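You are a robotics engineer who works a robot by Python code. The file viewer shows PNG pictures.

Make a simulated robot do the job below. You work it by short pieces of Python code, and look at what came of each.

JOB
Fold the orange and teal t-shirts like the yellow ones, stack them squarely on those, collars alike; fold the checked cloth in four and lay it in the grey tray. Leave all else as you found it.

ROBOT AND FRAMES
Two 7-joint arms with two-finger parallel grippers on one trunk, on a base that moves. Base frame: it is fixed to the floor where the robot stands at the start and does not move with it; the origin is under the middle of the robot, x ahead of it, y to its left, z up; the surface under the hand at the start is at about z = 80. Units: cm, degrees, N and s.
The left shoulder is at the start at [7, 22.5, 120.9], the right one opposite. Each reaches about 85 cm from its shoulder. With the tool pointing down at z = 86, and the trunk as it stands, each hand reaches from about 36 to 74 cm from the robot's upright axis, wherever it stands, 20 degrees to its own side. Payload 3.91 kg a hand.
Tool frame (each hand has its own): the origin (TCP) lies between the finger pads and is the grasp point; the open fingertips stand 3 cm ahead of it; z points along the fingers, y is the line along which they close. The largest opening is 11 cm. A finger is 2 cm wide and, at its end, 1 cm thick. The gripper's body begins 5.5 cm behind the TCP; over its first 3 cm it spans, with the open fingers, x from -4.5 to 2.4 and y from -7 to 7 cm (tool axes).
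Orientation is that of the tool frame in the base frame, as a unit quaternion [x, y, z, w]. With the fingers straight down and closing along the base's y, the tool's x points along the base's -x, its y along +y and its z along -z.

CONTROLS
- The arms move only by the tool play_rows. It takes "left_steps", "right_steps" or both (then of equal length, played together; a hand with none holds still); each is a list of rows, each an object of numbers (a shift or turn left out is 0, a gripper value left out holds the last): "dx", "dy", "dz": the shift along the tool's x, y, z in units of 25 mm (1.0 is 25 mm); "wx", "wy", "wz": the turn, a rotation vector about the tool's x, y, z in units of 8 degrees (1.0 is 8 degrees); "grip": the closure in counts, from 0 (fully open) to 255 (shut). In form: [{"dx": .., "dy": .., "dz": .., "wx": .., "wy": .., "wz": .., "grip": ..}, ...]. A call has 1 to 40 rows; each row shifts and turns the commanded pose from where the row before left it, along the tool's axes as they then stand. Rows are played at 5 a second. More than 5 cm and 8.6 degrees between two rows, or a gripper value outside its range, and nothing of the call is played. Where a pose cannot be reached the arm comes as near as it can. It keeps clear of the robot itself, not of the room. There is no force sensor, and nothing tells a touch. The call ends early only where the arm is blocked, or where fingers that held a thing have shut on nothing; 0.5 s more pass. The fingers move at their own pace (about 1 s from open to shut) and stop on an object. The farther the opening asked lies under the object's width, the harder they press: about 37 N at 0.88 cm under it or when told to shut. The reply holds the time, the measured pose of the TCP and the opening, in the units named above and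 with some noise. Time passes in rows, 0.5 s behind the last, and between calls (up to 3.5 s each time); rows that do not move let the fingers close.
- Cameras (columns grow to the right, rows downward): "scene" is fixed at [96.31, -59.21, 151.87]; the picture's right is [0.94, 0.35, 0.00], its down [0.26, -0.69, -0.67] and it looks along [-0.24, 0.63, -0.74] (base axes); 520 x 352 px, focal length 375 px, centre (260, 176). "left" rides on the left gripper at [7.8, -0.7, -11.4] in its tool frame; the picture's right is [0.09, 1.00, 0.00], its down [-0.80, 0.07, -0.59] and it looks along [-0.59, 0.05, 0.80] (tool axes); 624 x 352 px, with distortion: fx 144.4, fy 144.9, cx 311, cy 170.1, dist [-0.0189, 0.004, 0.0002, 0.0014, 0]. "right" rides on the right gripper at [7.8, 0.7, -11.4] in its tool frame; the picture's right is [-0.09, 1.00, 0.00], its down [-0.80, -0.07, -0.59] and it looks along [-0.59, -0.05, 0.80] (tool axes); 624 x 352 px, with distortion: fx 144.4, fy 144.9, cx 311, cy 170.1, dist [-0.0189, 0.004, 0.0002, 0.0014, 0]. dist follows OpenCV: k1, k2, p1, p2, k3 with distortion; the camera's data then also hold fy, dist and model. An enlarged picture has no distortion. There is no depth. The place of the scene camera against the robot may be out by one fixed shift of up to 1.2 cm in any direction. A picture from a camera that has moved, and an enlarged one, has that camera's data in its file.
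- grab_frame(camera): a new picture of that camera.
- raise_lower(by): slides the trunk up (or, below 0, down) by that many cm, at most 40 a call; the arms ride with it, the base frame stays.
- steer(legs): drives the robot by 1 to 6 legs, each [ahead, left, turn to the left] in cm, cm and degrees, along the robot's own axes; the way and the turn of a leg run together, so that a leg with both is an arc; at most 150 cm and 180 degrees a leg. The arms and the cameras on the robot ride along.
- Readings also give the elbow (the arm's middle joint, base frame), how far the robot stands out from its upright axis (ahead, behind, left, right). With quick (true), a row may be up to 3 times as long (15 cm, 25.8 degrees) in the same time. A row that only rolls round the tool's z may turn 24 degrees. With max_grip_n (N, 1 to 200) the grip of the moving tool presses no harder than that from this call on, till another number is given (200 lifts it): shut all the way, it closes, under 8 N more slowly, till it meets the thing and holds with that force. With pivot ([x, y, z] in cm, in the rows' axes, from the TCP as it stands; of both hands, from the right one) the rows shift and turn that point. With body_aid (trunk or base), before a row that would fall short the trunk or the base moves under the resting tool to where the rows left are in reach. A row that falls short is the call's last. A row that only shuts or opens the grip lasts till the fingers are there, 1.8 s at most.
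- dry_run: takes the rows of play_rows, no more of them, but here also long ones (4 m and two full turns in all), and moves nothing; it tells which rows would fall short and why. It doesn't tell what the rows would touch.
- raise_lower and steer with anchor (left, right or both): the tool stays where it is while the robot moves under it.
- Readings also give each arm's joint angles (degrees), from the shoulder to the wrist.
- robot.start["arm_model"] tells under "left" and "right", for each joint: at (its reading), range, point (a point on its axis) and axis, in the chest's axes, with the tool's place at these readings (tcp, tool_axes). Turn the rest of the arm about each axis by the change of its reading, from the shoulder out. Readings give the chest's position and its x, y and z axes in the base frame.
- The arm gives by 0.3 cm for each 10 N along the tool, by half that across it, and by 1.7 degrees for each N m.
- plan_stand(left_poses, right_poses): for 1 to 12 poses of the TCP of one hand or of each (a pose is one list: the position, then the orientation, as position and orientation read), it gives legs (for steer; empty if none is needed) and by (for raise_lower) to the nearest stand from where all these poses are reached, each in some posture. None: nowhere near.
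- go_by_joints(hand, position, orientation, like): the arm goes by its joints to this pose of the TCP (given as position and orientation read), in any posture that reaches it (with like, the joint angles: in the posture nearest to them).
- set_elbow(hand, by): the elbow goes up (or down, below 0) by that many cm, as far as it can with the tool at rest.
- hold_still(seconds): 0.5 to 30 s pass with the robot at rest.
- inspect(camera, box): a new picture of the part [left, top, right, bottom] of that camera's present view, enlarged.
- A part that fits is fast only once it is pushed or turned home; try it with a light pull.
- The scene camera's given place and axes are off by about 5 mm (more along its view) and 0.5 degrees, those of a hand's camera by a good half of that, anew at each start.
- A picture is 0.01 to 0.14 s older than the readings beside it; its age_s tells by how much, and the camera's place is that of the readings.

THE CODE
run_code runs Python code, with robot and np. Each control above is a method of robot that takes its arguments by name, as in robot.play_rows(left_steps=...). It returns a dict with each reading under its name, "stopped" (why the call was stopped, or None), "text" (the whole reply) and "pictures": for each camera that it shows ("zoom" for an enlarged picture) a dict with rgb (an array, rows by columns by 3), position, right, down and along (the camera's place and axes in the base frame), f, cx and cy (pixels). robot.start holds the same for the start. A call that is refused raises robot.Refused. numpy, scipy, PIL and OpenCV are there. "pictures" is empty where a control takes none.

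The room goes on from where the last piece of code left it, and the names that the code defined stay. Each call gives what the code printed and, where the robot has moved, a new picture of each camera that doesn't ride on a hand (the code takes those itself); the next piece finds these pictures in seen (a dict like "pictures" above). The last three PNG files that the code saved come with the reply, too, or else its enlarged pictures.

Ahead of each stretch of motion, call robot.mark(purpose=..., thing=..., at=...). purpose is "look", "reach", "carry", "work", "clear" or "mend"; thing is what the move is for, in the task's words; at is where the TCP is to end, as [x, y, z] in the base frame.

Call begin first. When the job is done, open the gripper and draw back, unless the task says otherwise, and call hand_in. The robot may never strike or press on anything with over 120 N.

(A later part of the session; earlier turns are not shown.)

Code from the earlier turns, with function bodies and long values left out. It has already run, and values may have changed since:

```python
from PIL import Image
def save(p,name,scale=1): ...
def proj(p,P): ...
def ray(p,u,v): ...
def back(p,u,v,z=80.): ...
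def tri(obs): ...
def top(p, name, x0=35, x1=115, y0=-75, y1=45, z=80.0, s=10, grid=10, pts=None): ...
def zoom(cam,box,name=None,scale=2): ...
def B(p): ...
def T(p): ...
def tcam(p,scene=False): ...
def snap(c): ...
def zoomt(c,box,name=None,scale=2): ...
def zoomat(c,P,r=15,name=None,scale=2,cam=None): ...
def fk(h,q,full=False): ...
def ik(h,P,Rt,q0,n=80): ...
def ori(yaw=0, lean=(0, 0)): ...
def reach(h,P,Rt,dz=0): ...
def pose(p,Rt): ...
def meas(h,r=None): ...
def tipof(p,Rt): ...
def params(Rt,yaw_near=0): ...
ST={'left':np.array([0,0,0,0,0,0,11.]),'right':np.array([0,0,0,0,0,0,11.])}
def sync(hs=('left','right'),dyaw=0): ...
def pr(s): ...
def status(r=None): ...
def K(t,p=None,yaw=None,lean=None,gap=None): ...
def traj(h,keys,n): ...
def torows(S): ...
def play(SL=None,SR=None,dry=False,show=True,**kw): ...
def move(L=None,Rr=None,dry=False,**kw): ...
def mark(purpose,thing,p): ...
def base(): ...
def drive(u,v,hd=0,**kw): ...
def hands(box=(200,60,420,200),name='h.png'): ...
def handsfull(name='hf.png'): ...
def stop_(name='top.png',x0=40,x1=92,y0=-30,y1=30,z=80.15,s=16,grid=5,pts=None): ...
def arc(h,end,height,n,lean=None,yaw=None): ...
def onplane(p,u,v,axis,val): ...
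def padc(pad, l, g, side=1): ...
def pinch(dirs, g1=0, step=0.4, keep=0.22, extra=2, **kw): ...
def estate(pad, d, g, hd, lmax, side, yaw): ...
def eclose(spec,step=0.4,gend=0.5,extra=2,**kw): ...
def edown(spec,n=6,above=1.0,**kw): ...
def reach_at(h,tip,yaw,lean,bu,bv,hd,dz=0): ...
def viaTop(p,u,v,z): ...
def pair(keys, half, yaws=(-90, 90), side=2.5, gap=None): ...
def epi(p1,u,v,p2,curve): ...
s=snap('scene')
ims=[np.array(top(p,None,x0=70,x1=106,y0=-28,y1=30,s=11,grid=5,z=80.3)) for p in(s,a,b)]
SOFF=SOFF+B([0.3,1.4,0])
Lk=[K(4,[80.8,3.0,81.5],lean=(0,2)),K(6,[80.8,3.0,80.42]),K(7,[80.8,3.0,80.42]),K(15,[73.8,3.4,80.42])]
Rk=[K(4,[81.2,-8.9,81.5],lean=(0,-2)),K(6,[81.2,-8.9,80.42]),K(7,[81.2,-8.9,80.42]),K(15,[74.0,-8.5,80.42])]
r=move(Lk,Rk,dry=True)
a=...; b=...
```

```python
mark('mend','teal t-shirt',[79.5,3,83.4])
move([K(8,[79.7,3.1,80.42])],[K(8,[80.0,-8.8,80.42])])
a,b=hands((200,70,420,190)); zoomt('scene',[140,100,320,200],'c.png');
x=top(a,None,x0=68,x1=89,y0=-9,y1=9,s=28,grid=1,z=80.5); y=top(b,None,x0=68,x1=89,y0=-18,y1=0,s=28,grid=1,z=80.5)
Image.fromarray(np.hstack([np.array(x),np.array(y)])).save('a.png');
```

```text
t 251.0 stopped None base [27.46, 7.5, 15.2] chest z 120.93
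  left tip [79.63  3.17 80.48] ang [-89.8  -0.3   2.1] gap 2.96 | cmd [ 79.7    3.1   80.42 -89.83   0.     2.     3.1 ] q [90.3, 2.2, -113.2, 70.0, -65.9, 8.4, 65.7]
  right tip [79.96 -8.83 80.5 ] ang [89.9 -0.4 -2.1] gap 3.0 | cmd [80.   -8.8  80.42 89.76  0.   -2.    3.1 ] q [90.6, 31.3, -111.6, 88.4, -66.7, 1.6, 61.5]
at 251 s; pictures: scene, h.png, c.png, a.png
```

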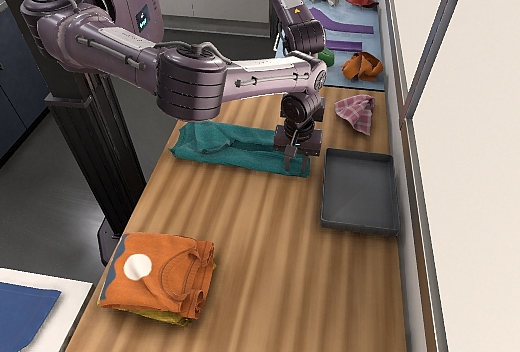

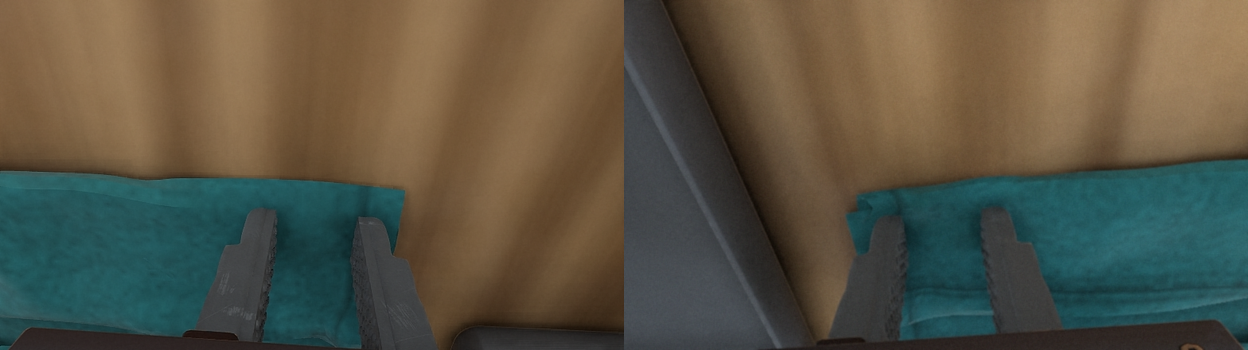

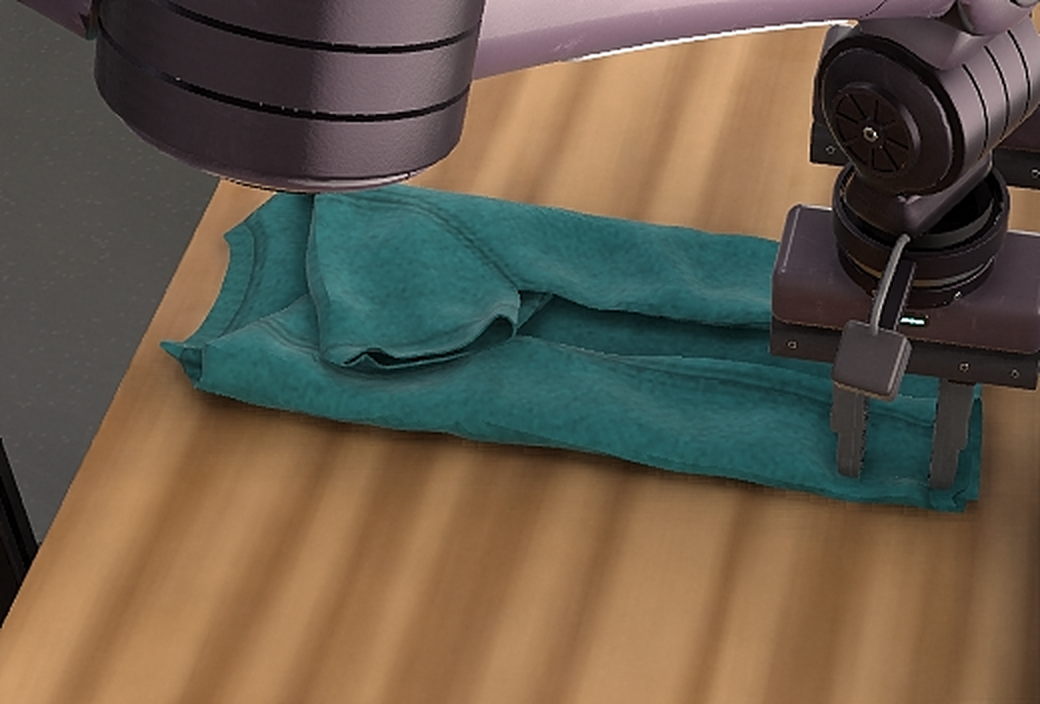

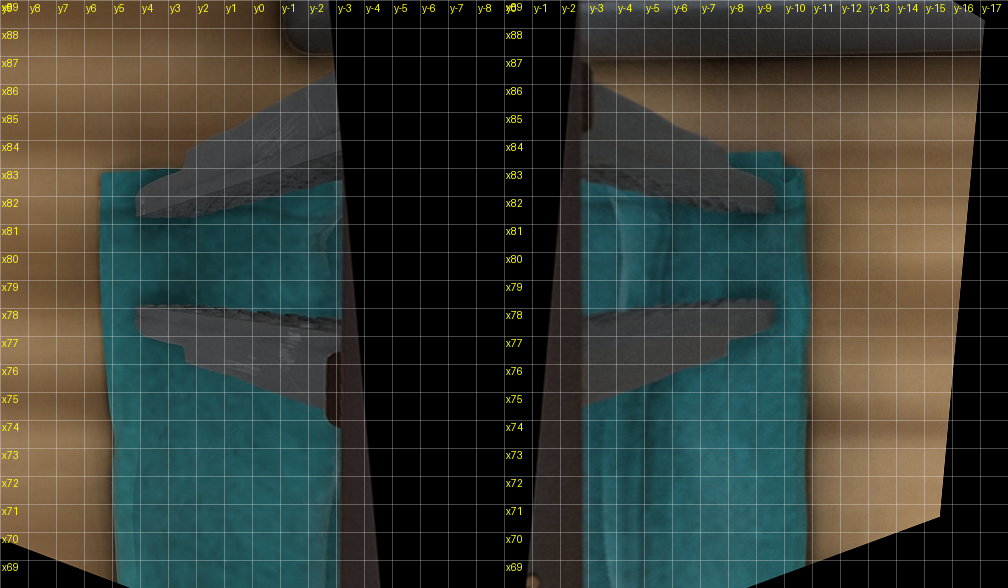

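```python
spec={'left':dict(pad=[80.0,3.2,80.3],d=(-1,0),g=3.4,hd=0.38,lmax=9,side=(0,2),yaw=-90,gend=0.55),
      'right':dict(pad=[80.5,-8.7,80.3],d=(-1,0),g=3.4,hd=0.38,lmax=9,side=(0,-2),yaw=90,gend=0.55)}
ks={}
for h,s in spec.items():
    e=estate(**{k:v for k,v in s.items() if k!='gend'})
    ks[h]=[K(2,ST[h][:3]+[0.2,0,1.8]),K(5,e[:3]+[0,0,1.8],yaw=e[3],lean=e[4:6],gap=e[6]),K(8,e[:3])]
r=move(ks['left'],ks['right'],dry=True)
if 'every row' in r['text']:
    mark('reach','teal t-shirt',[82,3.2,83.1])
    move(ks['left'],ks['right'],show=False)
    hands((250,110,370,180),'a.png')
    mark('work','teal t-shirt',[80.7,3.2,83.3])
    eclose(spec)
    hands((250,110,370,180),'b.png')
```

```text
left rows 8 max step 0.92 max turn 1.28
right rows 8 max step 1.0 max turn 1.28
every row is in reach
t 260.4 stopped None base [27.46, 7.5, 15.2] chest z 120.77
  left tip [80.37  3.23 80.35] ang [-90.1   8.5   2.2] gap 0.47 | cmd [ 80.27   3.2   80.26 -90.     9.     2.     0.  ] q [88.7, -4.9, -115.3, 53.2, -71.4, 21.9, 55.9]
  right tip [80.81 -8.68 80.38] ang [90.1  8.8 -2.2] gap 0.43 | cmd [80.77 -8.7  80.26 90.    9.   -2.    0.  ] q [90.5, 24.5, -113.0, 74.9, -71.1, 14.4, 55.0]
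at 260 s; pictures: scene, a.png, b.png
```

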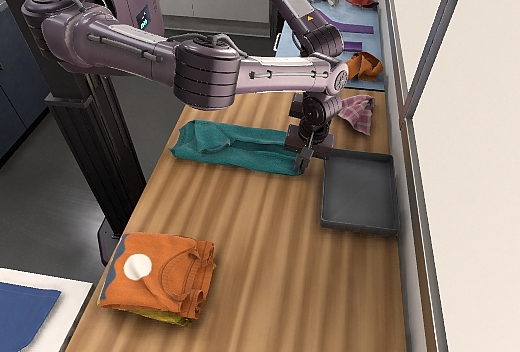

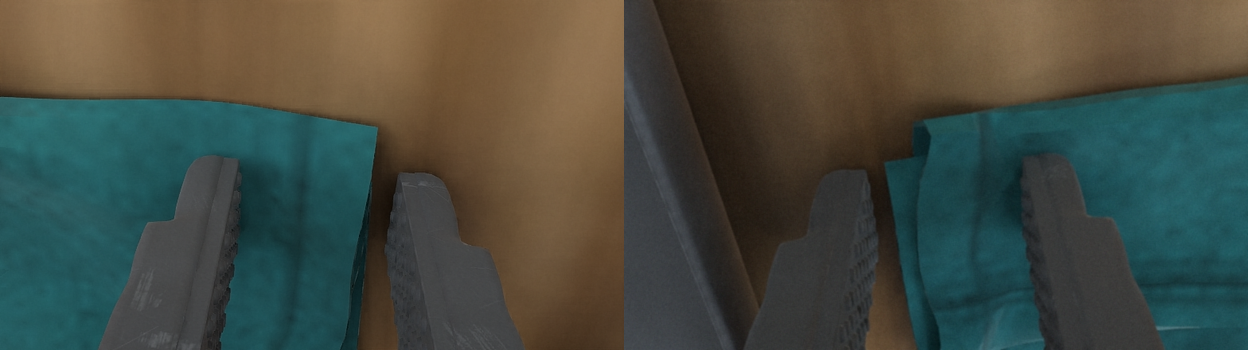

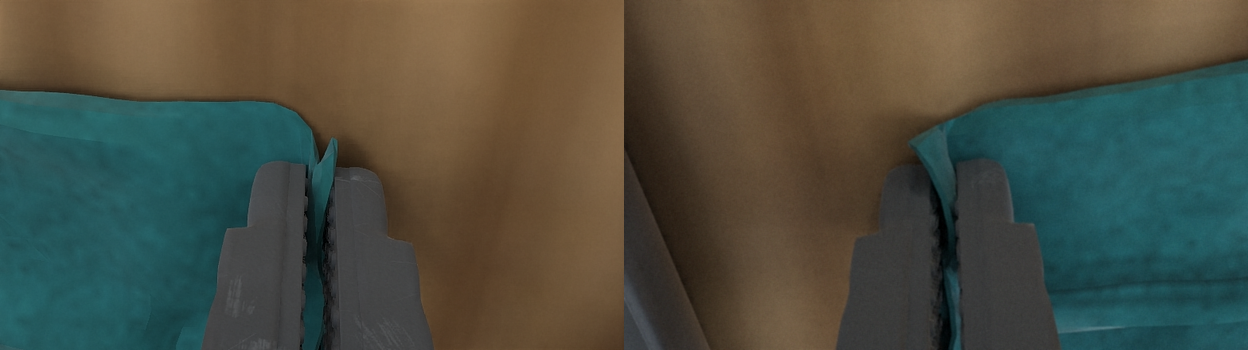

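```python
Lk=[K(3,[79.9,3.2,84]),K(7,[77.6,3.4,89.5]),K(11,[73.5,3.6,93.3],lean=(0,2))]
Rk=[K(3,[80.4,-8.7,84]),K(7,[78.0,-8.5,89.5]),K(11,[73.8,-8.3,93.3],lean=(0,-2))]
mark('work','teal t-shirt',[58,4,96])
move(Lk,Rk)
hands((200,60,420,190),'b.png'); zoomt('scene',[160,70,340,200],'c.png');
```

```text
t 263.9 stopped None base [27.45, 7.5, 15.2] chest z 120.7
  left tip [73.56  3.64 93.22] ang [-90.2  -0.3   2.2] gap 0.43 | cmd [ 73.5   3.6  93.3 -90.    0.    2.    0. ] q [108.8, 10.7, -108.4, 95.5, -71.1, 16.7, 80.7]
  right tip [73.73 -8.29 93.27] ang [90.1 -0.2 -1.9] gap 0.39 | cmd [73.8 -8.3 93.3 90.   0.  -2.   0. ] q [113.8, 36.4, -114.9, 111.6, -71.5, 13.9, 77.4]
at 264 s; pictures: scene, b.png, c.png
```

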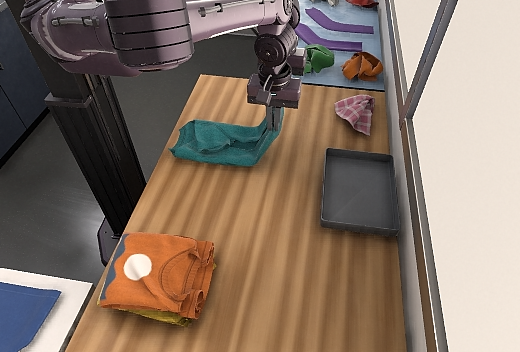

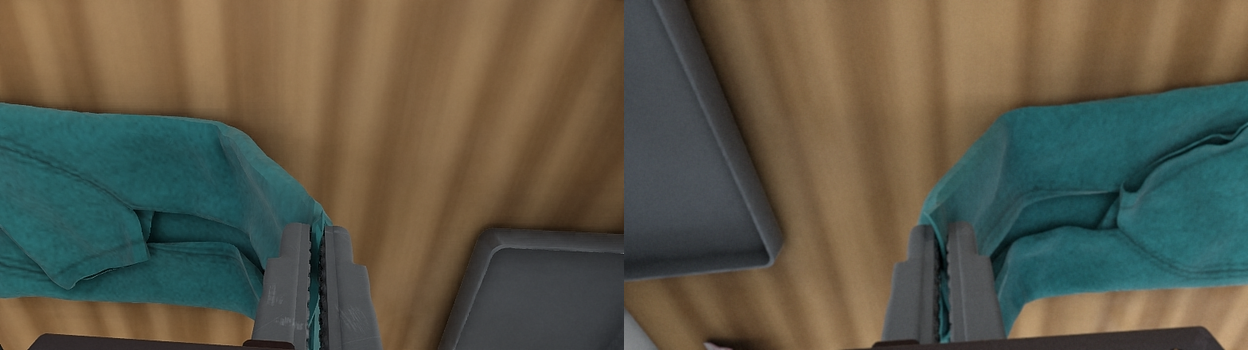

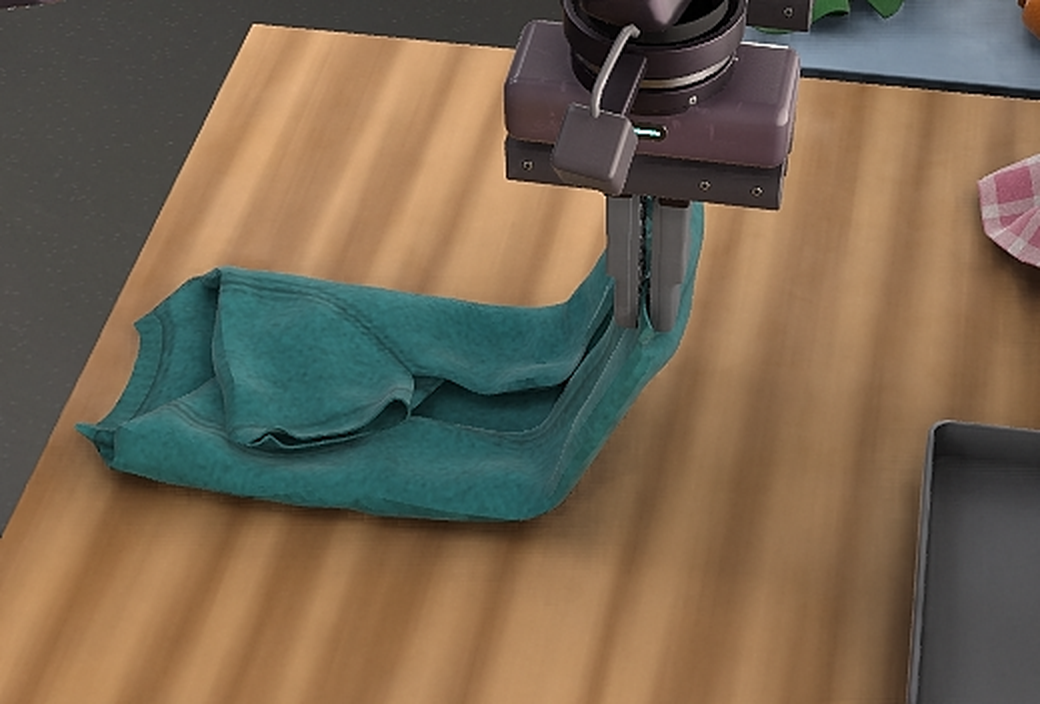

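```python
p0,h0=base()
drive(p0[0]-16,p0[1]+0.4,h0)
Lk=[K(4,[53,4.1,89.5]),K(10,[49.3,4.2,83.2],lean=(-20,2))]
Rk=[K(4,[53,-7.8,89.5]),K(10,[49.3,-7.7,83.2],lean=(-20,-2))]
r=move(Lk,Rk,dry=True)
if 'every row' in r['text']:
    move(Lk,Rk)
    a,b=hands((160,40,460,200)); zoomt('scene',[140,90,280,200],'c.png')
    x=top(a,None,x0=40,x1=70,y0=-4,y1=12,s=25,grid=2,z=80.6); y=top(b,None,x0=40,x1=70,y0=-16,y1=0,s=25,grid=2,z=80.6)
    Image.fromarray(np.hstack([np.array(x),np.array(y)])).save('a.png')
```

```text
t 266.0 stopped None base [11.62, 4.58, 15.4] chest z 120.7
  left tip [57.64  4.21 93.23] ang [-90.   -0.4   2.2] gap 0.43 | cmd [ 57.64   4.21  93.23 -90.    -0.44   2.16   0.  ] q [108.8, 10.7, -108.4, 95.6, -71.1, 16.7, 80.7]
  right tip [57.89 -7.72 93.29] ang [90.2 -0.2 -1.9] gap 0.39 | cmd [57.89 -7.72 93.29 90.25 -0.19 -1.94  0.  ] q [113.8, 36.4, -114.9, 111.5, -71.5, 13.9, 77.4]
(array([12.28829223,  2.23577145]), 4.200000000000001)
left rows 10 max step 2.06 max turn 1.96
right rows 10 max step 2.14 max turn 1.98
every row is in reach
t 268.7 stopped None base [11.62, 4.58, 15.4] chest z 120.61
  left tip [49.3   4.21 83.21] ang [-90.3 -19.9   2.2] gap 0.43 | cmd [ 49.3   4.2  83.2 -90.  -20.    2.    0. ] q [100.0, 6.3, -117.6, 119.2, -65.5, -23.6, 105.7]
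  right tip [49.3  -7.69 83.22] ang [ 90.4 -20.   -2.2] gap 0.39 | cmd [ 49.3   -7.7   83.2   90.25 -20.    -2.     0.  ] q [101.2, 34.1, -124.7, 134.5, -63.9, -32.6, 98.9]
at 269 s; pictures: scene, h.png, c.png, a.png
```

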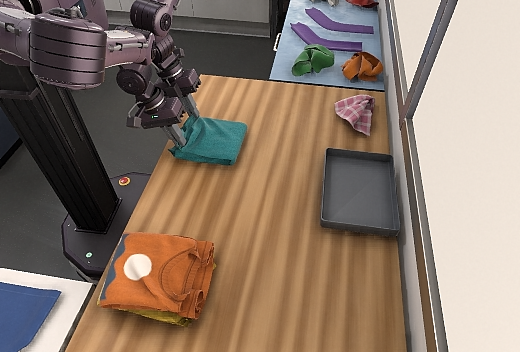

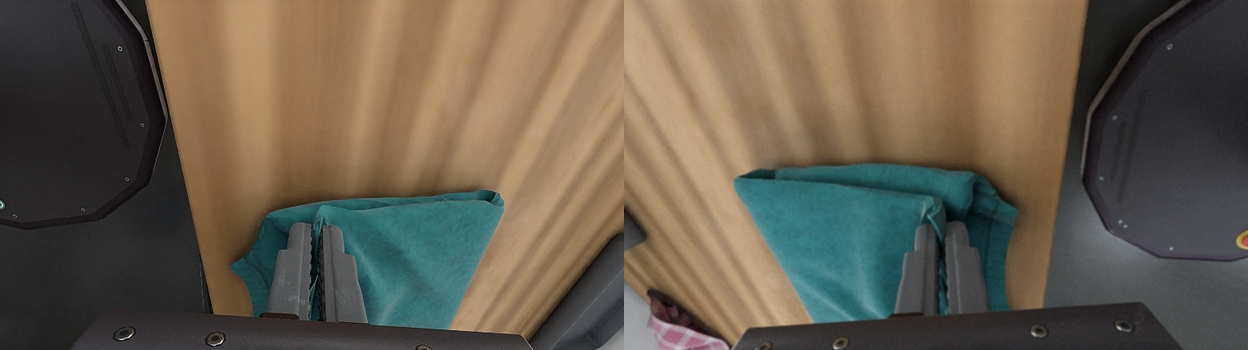

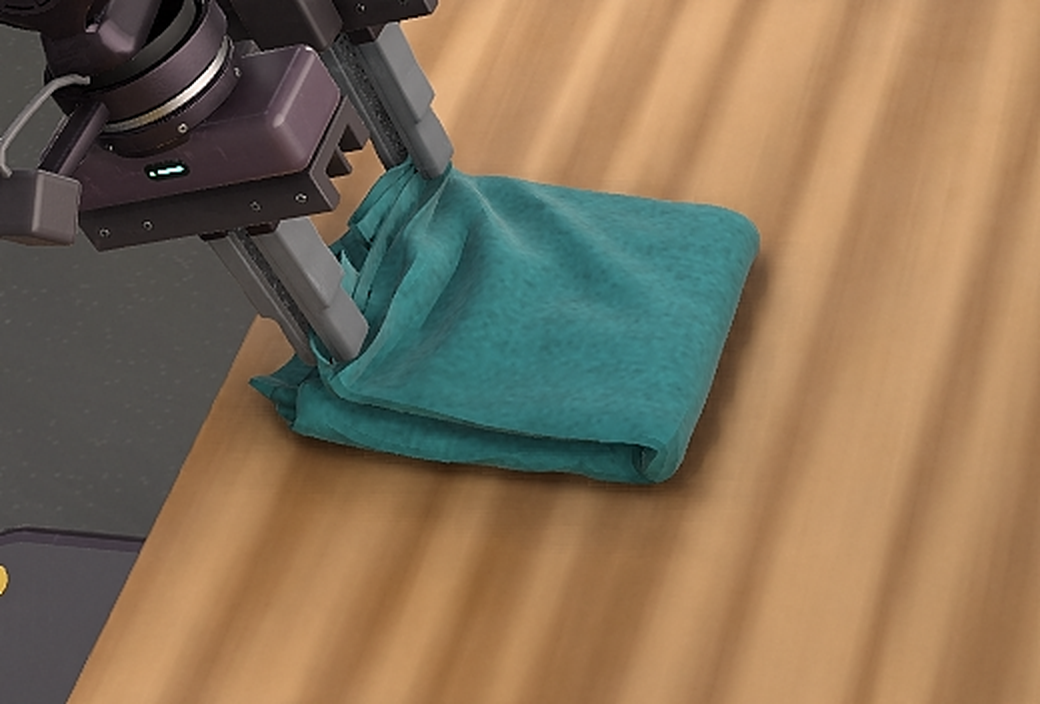

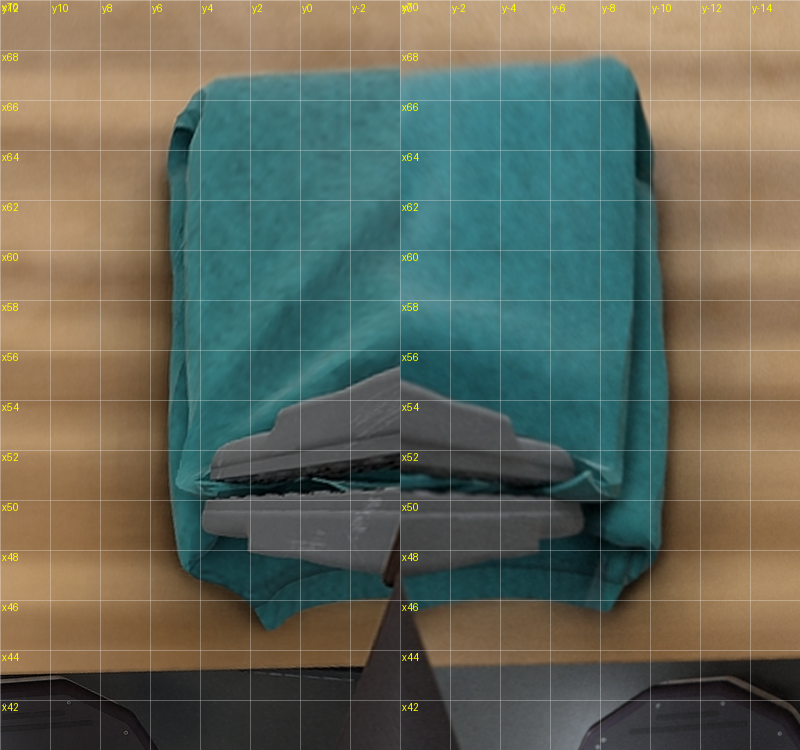

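```python
Lk=[K(3,[48.8,3.8,82.9],gap=0,lean=(-26,2)),K(6,[48.2,3.8,83.4],gap=3.4),K(9,[46.5,3.8,85.5]),K(13,[48,4.2,88],lean=(-10,2))]
Rk=[K(3,[48.8,-8.3,82.9],gap=0,lean=(-26,-2)),K(6,[48.2,-8.3,83.4],gap=3.4),K(9,[46.5,-8.3,85.5]),K(13,[48,-8.6,88],lean=(-10,-2))]
r=move(Lk,Rk,dry=True)
if 'every row' in r['text']:
    mark('clear','teal t-shirt',[47.5,4.2,91])
    move(Lk,Rk)
    a,b=hands((200,60,420,190)); zoomt('scene',[150,100,270,190],'c.png'); stop_(x0=38,x1=72,y0=-18,y1=14,z=82,s=24,grid=2)
```

```text
left rows 13 max step 1.07 max turn 2.0
right rows 13 max step 1.07 max turn 2.0
every row is in reach
t 272.1 stopped None base [11.62, 4.58, 15.4] chest z 120.71
  left tip [47.99  4.19 88.  ] ang [-90.  -10.1   2.1] gap 3.43 | cmd [ 48.    4.2  88.  -90.  -10.    2.    3.4] q [104.2, 11.5, -109.5, 120.1, -69.0, -6.4, 102.6]
  right tip [48.  -8.6 88. ] ang [ 90.2 -10.1  -2. ] gap 3.39 | cmd [ 48.    -8.6   88.    90.25 -10.    -2.     3.4 ] q [109.2, 40.8, -118.7, 137.0, -67.8, -11.7, 96.3]
at 272 s; pictures: scene, h.png, c.png, top.png
```

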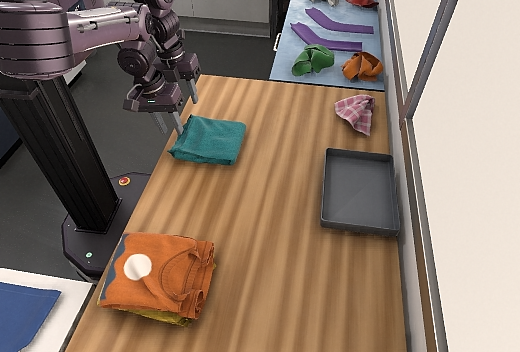

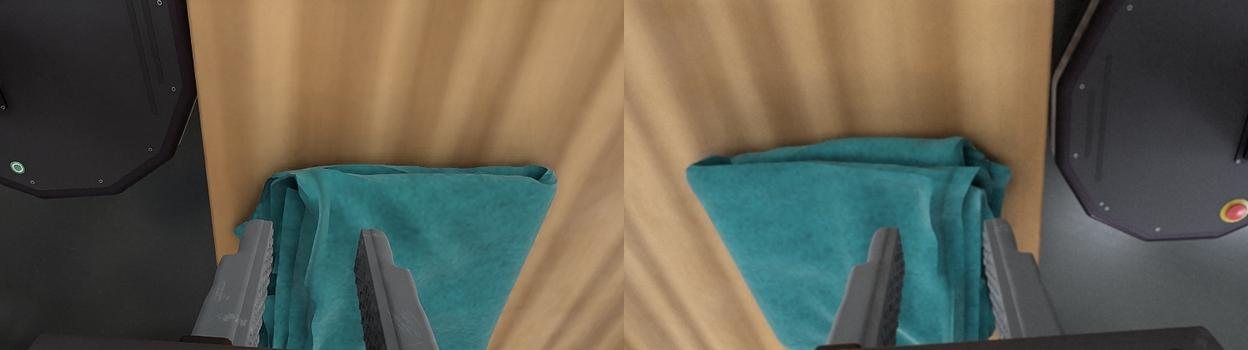

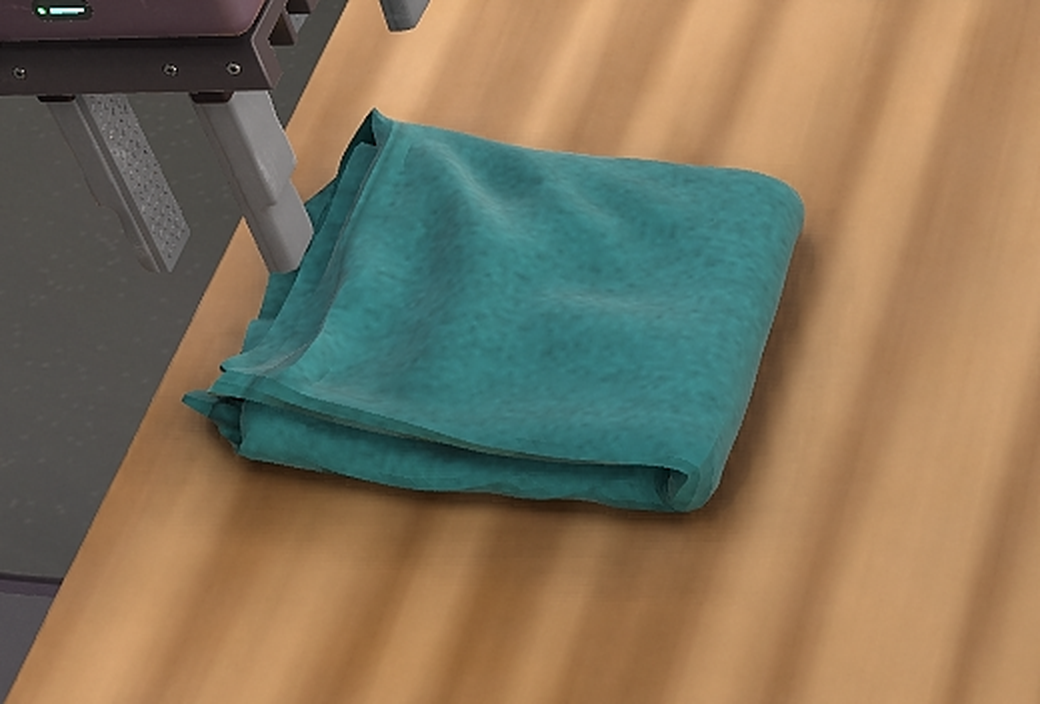

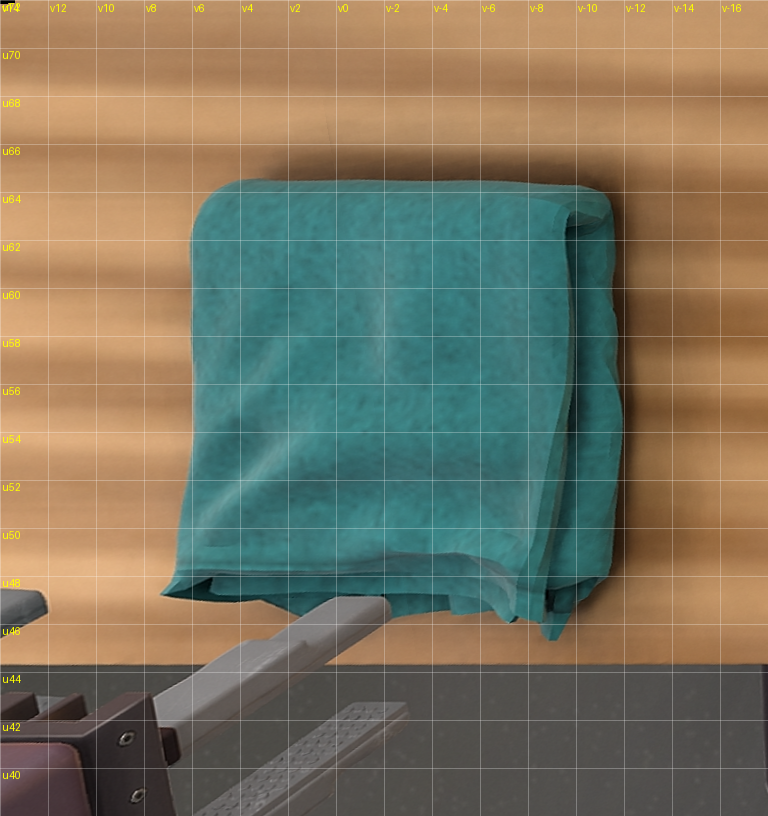

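```python
sync()
Lk=[K(4,[53.5,3.6,85]),K(8,[54.5,3.4,80.95],lean=(0,3),gap=5)]
Rk=[K(4,[53.5,-8.4,85]),K(8,[54.5,-8.4,80.95],lean=(0,-3),gap=5)]
r=move(Lk,Rk,dry=True)
if 'every row' in r['text']:
    mark('work','teal t-shirt',[47.8,3.4,84])
    move(Lk,Rk)
    zl_,zr_=[tipof(*meas(h))[2] for h in('left','right')]
    print(zl_,zr_)
    zoomt('scene',[150,100,270,190],'c.png')
```

```text
left rows 8 max step 2.17 max turn 1.26
right rows 8 max step 2.16 max turn 1.26
every row is in reach
t 274.5 stopped None base [11.62, 4.58, 15.4] chest z 120.79
  left tip [54.48  3.37 81.04] ang [-90.    0.1   3.1] gap 4.84 | cmd [ 54.5    3.4   80.95 -89.96   0.     3.     5.  ] q [95.3, 8.2, -115.8, 94.9, -61.5, 3.6, 82.2]
  right tip [54.5  -8.42 81.07] ang [90.4  0.3 -3. ] gap 4.8 | cmd [54.5  -8.4  80.95 90.21  0.   -3.    5.  ] q [99.5, 36.9, -122.3, 111.9, -59.7, -1.6, 76.0]
81.04434981134797 81.07425077791034
at 275 s; pictures: scene, c.png
```

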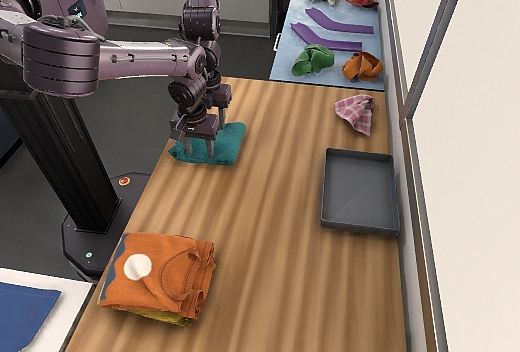

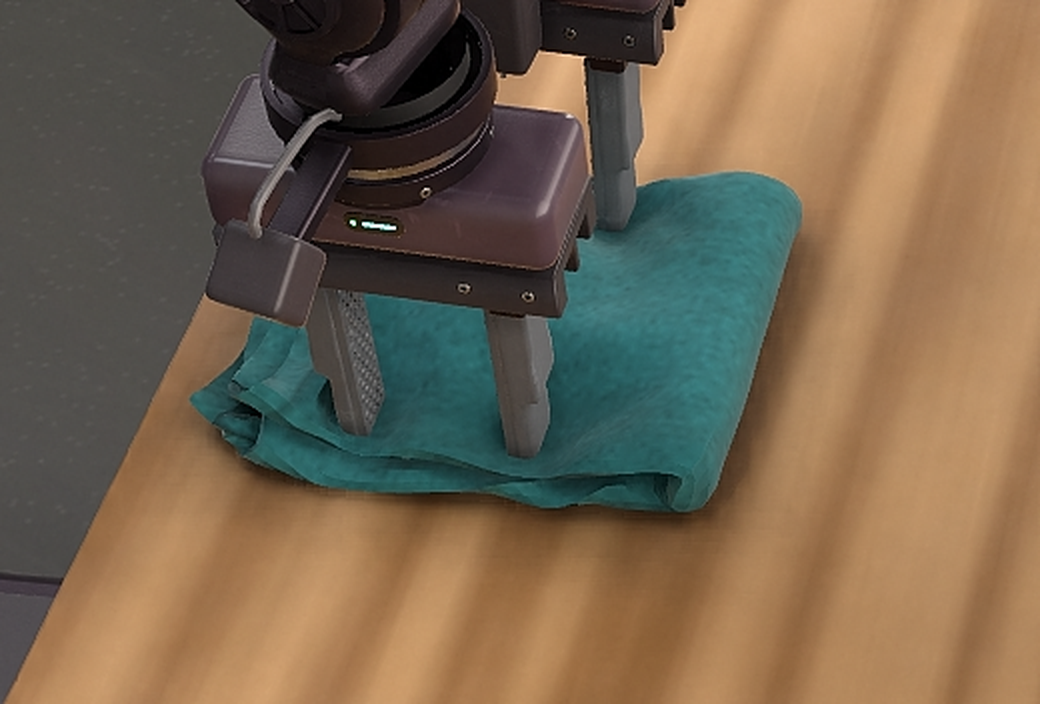

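```python
Lk=[K(9,[47.5,3.4,80.9]),K(10,[47.5,3.4,80.9]),K(14,[47.3,3.4,85.5])]
Rk=[K(9,[47.5,-8.4,80.9]),K(10,[47.5,-8.4,80.9]),K(14,[47.3,-8.4,85.5])]
r=move(Lk,Rk,dry=True)
if 'every row' in r['text']:
    move(Lk,Rk,show=False)
    mark('reach','teal t-shirt',[35,3.4,83])
    p0,h0=base(); drive(0.5,-1,1)
    Lk=[K(10,[36.6,3.4,80.5],yaw=-90,lean=(-62,3),gap=7)]
    Rk=[K(10,[36.6,-8.4,80.5],yaw=90,lean=(-62,-3),gap=7)]
    r=move(Lk,Rk,dry=True)
    a,b=hands((200,40,460,190)); zoomt('scene',[130,100,250,190],'c.png')
```

```text
left rows 14 max step 1.58 max turn 0.0
right rows 14 max step 1.58 max turn 0.0
every row is in reach
t 279.9 stopped None base [1.17, -0.96, 12.4] chest z 120.67
  left tip [35.54 -1.74 85.52] ang [-92.9   0.4   3.1] gap 4.84 | cmd [ 35.54  -1.74  85.52 -92.92   0.38   3.06   5.  ] q [99.6, 11.8, -110.3, 112.5, -66.5, 1.6, 95.2]
  right tip [ 34.94 -13.58  85.47] ang [87.4  0.1 -3. ] gap 4.95 | cmd [ 34.94 -13.58  85.47  87.4    0.13  -2.95   5.  ] q [105.4, 41.3, -119.8, 129.5, -64.8, -2.9, 88.2]
(array([ 0.96125255, -1.16897114]), 1.200000000000001)
left rows 10 max step 1.2 max turn 6.24
right rows 10 max step 1.2 max turn 6.22
left hand would fall short: row 7, 8, 9, 10 (row 7: the arm would meet the robot's body; short by 0.4 cm and 2.0 degrees; another posture of the arm reaches the last pose; with body_aid the robot looks for a place from which the rows are in reach)
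right hand would fall short: row 6, 7, 8, 9, 10 (row 6: the arm would meet the other arm; short by 1.0 cm and 5.0 degrees; another posture of the arm reaches the last pose; with body_aid the robot looks for a place from which the rows are in reach)
at 280 s; pictures: scene, h.png, c.png
```

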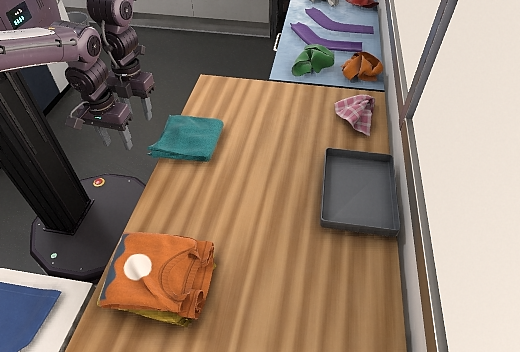

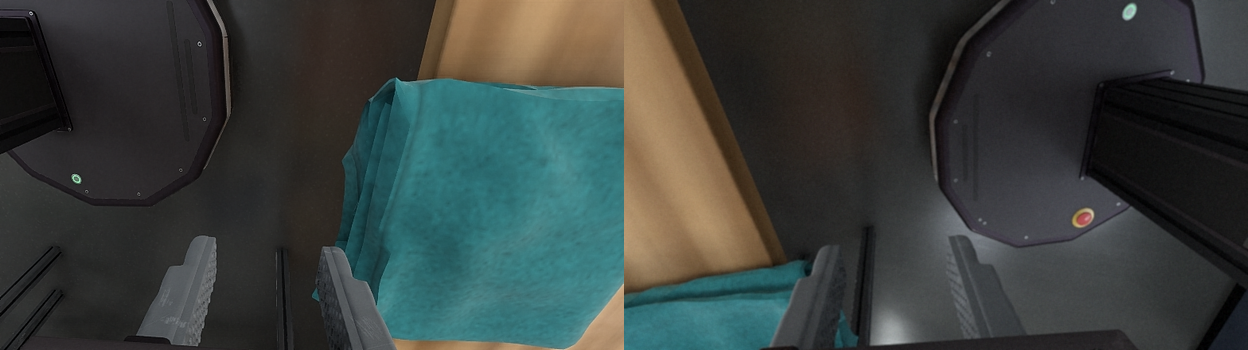

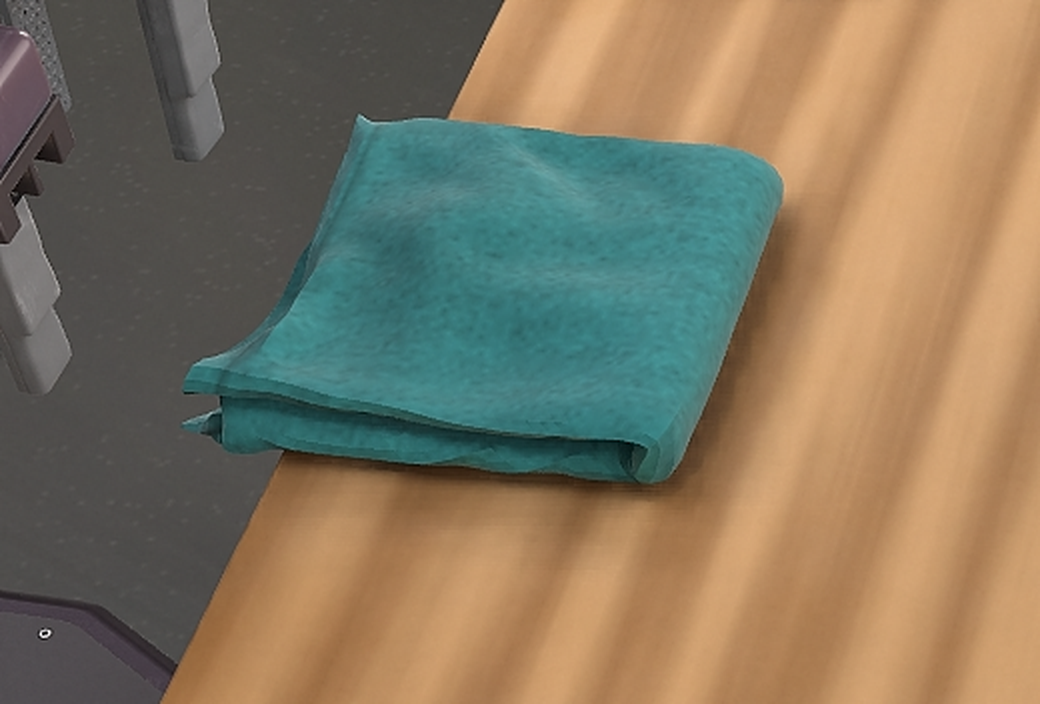

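```python
def splay(l,s): return dict(yaw=None,lean=(-l*np.cos(np.radians(s)),-l*np.sin(np.radians(s))))
def tilt(h,l,s):
    sg=-1 if h=='left' else 1
    return dict(yaw=(-90 if h=='left' else 90)+sg*s,lean=(-l*np.cos(np.radians(s)),-sg*l*np.sin(np.radians(s))))
for l,s in[(45,8),(50,12),(55,15),(60,18)]:
    print(l,s)
    move([K(10,[37,3.4,80.5],**tilt('left',l,s),gap=7),K(14,[42,3.4,80.8])],[K(10,[37,-8.4,80.5],**tilt('right',l,s),gap=7),K(14,[42,-8.4,80.8])],dry=True)
zs=zoomt('scene',[130,100,250,190])
print('hem L corner',tri([(zs,360/2,116/2),(a,397,78)]))
print('collar tip R',tri([(zs,181/2,428/2),(a,312,296)]))
print('table edge',back(a,427,50,80),back(b,740-624,130,80), back(a,412,50,80))
```

```text
45 8
left rows 14 max step 1.7 max turn 4.55
right rows 14 max step 1.7 max turn 4.63
every row is in reach
50 12
left rows 14 max step 1.7 max turn 5.09
right rows 14 max step 1.7 max turn 5.21
every row is in reach
55 15
left rows 14 max step 1.7 max turn 5.63
right rows 14 max step 1.7 max turn 5.76
right hand would fall short: row 13, 14 (row 13: joint 3 at its end (1 is at the shoulder); short by 0.6 cm and 0.0 degrees; another posture of the arm reaches the last pose; with body_aid the robot looks for a place from which the rows are in reach)
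60 18
left rows 14 max step 1.7 max turn 6.18
right rows 14 max step 1.7 max turn 6.32
left hand would fall short: row 14 (row 14: joint 3 at its end (1 is at the shoulder); short by 0.7 cm and 0.0 degrees; another posture of the arm reaches the last pose; with body_aid the robot looks for a place from which the rows are in reach)
hem L corner (array([41.01189147,  5.5594552 , 82.06781375]), [0.11, 0.11])
collar tip R (array([39.0690002 , -8.81762698, 79.30169985]), [0.15, 0.15])
table edge [42.65265825  6.45059098 80.        ] [ 42.30920362 -19.06980678  80.        ] [41.95922956  6.42510883 80.        ]
at 280 s; pictures: scene, 521_zoom.png
```

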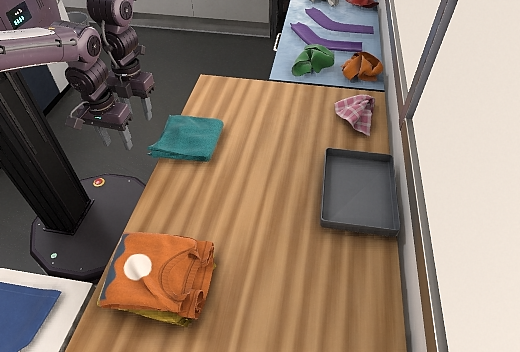

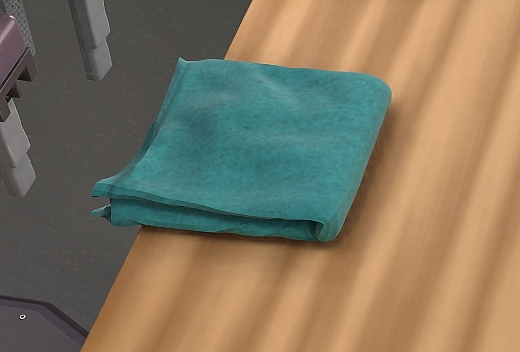

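```python
Lk=[K(10,[36.5,3.2,80.7],**tilt('left',50,11),gap=7)];Rk=[K(10,[36.5,-8.4,80.7],**tilt('right',50,11),gap=7)]
r=move(Lk,Rk,dry=True)
if 'every row' in r['text']:
    a0,b0=a,b
    move(Lk,Rk)
    a=zoomt('left',[250,60,430,190],'a.png'); b=zoomt('right',[190,60,370,190],'b.png')
```

```text
left rows 10 max step 1.13 max turn 5.07
right rows 10 max step 1.11 max turn 5.18
left hand would fall short: row 10 (row 10: the arm would meet the robot's body; short by 0.3 cm and 4.0 degrees; another posture of the arm reaches the last pose; with body_aid the robot looks for a place from which the rows are in reach)
at 280 s; pictures: scene
```

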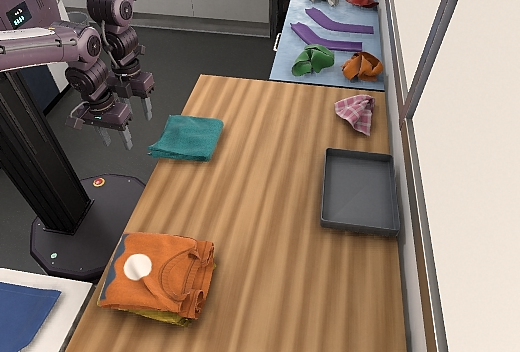

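```python
Lk=[K(10,[37.2,3.3,80.9],**tilt('left',46,11),gap=7.5)];Rk=[K(10,[37.2,-8.4,80.9],**tilt('right',46,11),gap=7.5)]
r=move(Lk,Rk,dry=True)
if 'every row' in r['text']:
    a0,b0=a,b
    move(Lk,Rk)
    a=zoomt('left',[250,60,430,190],'a.png'); b=zoomt('right',[190,60,370,190],'b.png')
```

```text
left rows 10 max step 1.1 max turn 4.68
right rows 10 max step 1.08 max turn 4.8
every row is in reach
t 283.5 stopped None base [1.17, -0.95, 12.4] chest z 120.64
  left tip [37.19  3.2  80.91] ang [-101.   -45.2    8.8] gap 7.53 | cmd [  37.2     3.3    80.9  -101.    -45.15    8.78    7.5 ] q [89.1, -3.8, -133.3, 124.2, -84.3, -64.8, 131.9]
  right tip [37.2  -8.46 80.89] ang [100.9 -45.1  -8.9] gap 7.57 | cmd [ 37.2   -8.4   80.9  101.   -45.15  -8.78   7.5 ] q [80.4, 23.3, -126.8, 130.4, -69.6, -78.3, 98.5]
at 283 s; pictures: scene, a.png, b.png
```

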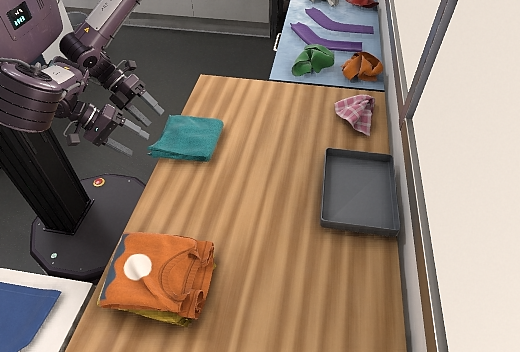

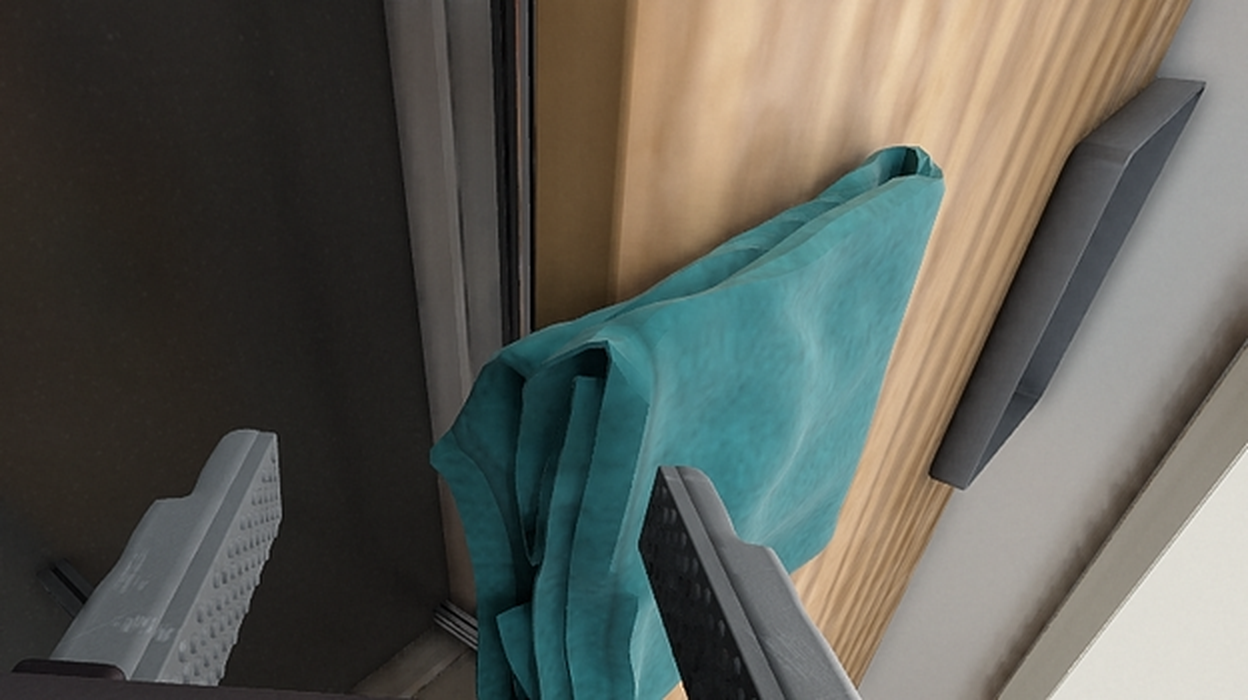

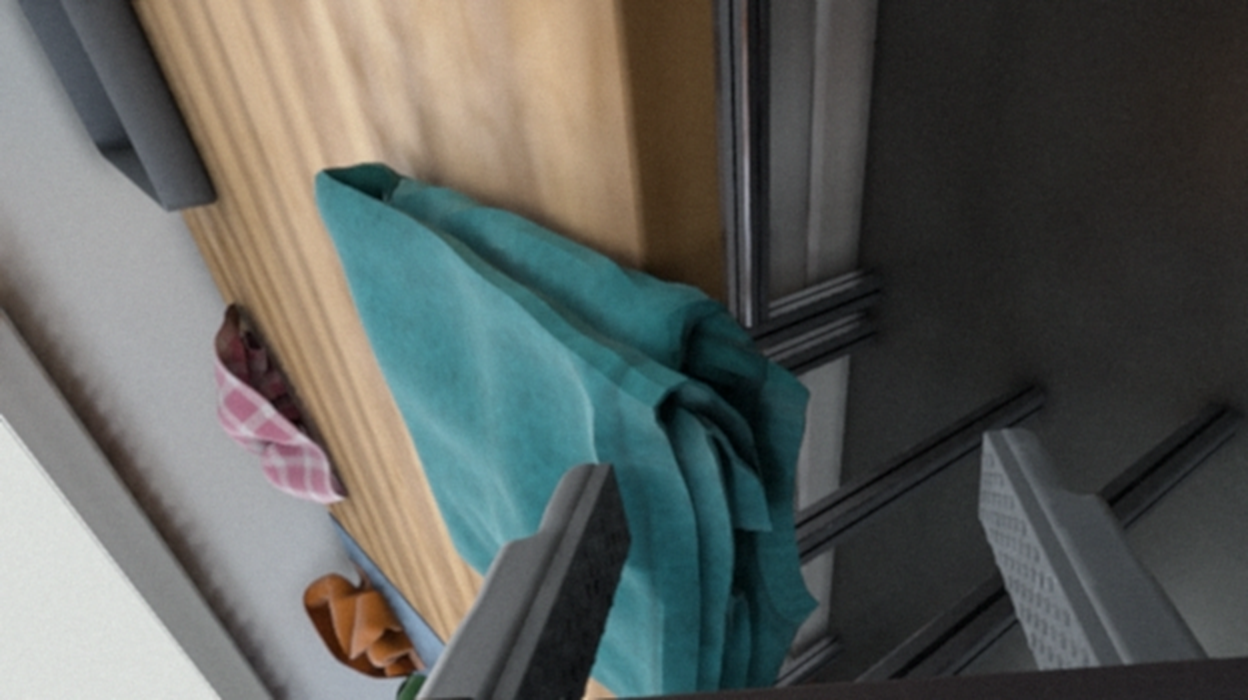

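```python
import inspect as _i
status()
print(ST)
a=zoomt('left',[250,60,430,190],'a.png'); b=zoomt('right',[190,60,370,190],'b.png')
```

```text
t 283.5 stopped None base [1.17, -0.95, 12.4] chest z 120.64
  left tip [37.19  3.2  80.91] ang [-101.   -45.2    8.8] gap 7.53 | cmd [  37.2     3.3    80.9  -101.    -45.15    8.78    7.5 ] q [89.1, -3.8, -133.3, 124.2, -84.3, -64.8, 131.9]
  right tip [37.2  -8.46 80.89] ang [100.9 -45.1  -8.9] gap 7.57 | cmd [ 37.2   -8.4   80.9  101.   -45.15  -8.78   7.5 ] q [80.4, 23.3, -126.8, 130.4, -69.6, -78.3, 98.5]
{'left': array([  37.2       ,    3.3       ,   80.9       , -101.        ,  -45.15485044,    8.77721379,    7.5       ]), 'right': array([ 37.2       ,  -8.4       ,  80.9       , 101.        , -45.15485044,  -8.77721379,   7.5       ])}
at 283 s; pictures: a.png, b.png
```

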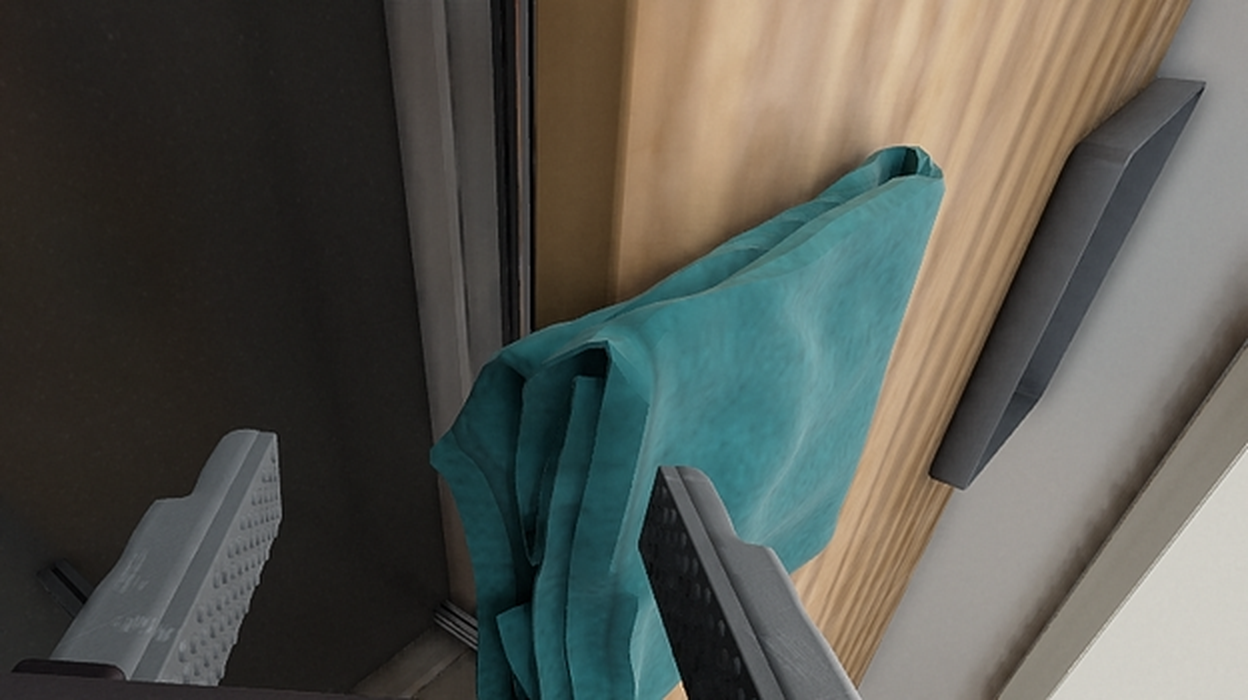

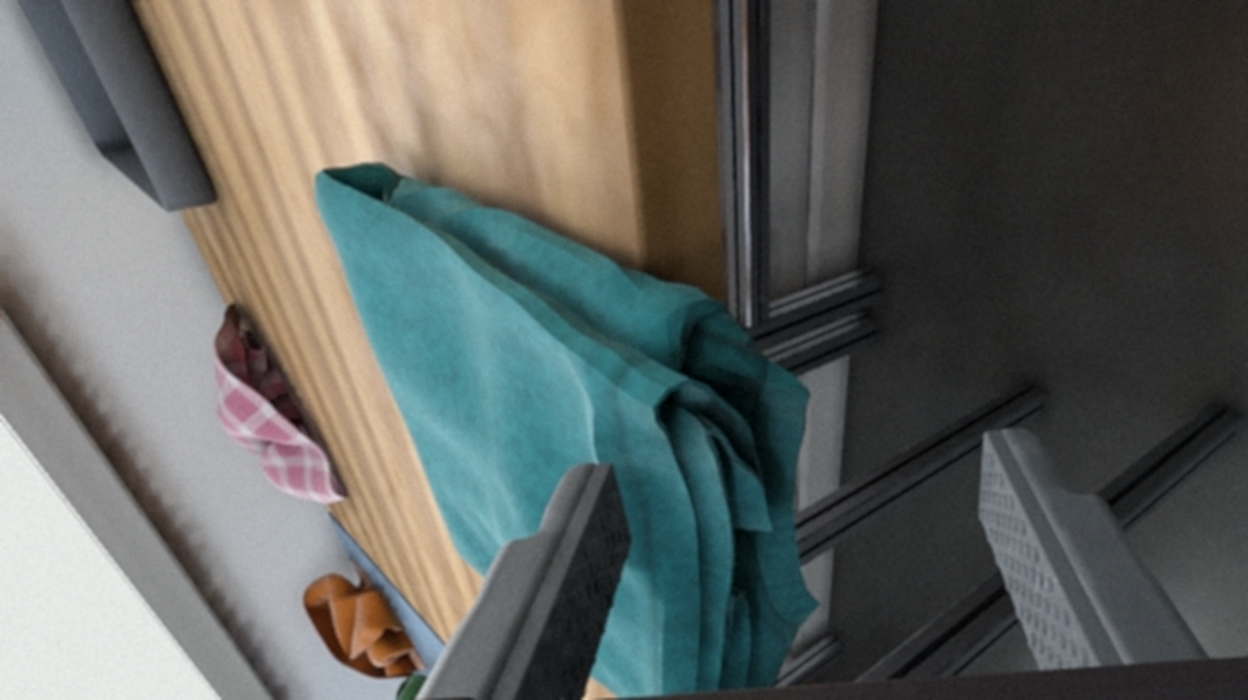

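```python
print('edge L',back(a,618/2,250/2,80),back(a,632/2,50/2,80))
print('edge R',back(b,637/2,200/2,80),back(b,620/2,50/2,80))
print(a['position'],b['position'])
print('left collar',tri([(a,432/2,460/2),(b,818/2,605/2)]))
print('fold L',back(a,940/2,178/2,82.5),'fold R',back(b,318/2,175/2,82.5))
```

```text
edge L [43.2673665   6.12162776 80.        ] [43.14434699  9.92325591 80.        ]
edge R [ 43.4629043  -12.29286277  80.        ] [ 43.56323386 -15.03787171  80.        ]
[28.12965111 12.94274809 90.33      ] [ 28.07948244 -18.14965746  90.4       ]
left collar (array([40.13984076,  0.44034256, 76.45247424]), [0.01, 0.01])
fold L [56.56451966  4.88580578 82.5       ] fold R [57.33177079 -9.96546737 82.5       ]
at 283 s; pictures: none, as the robot has not moved
```

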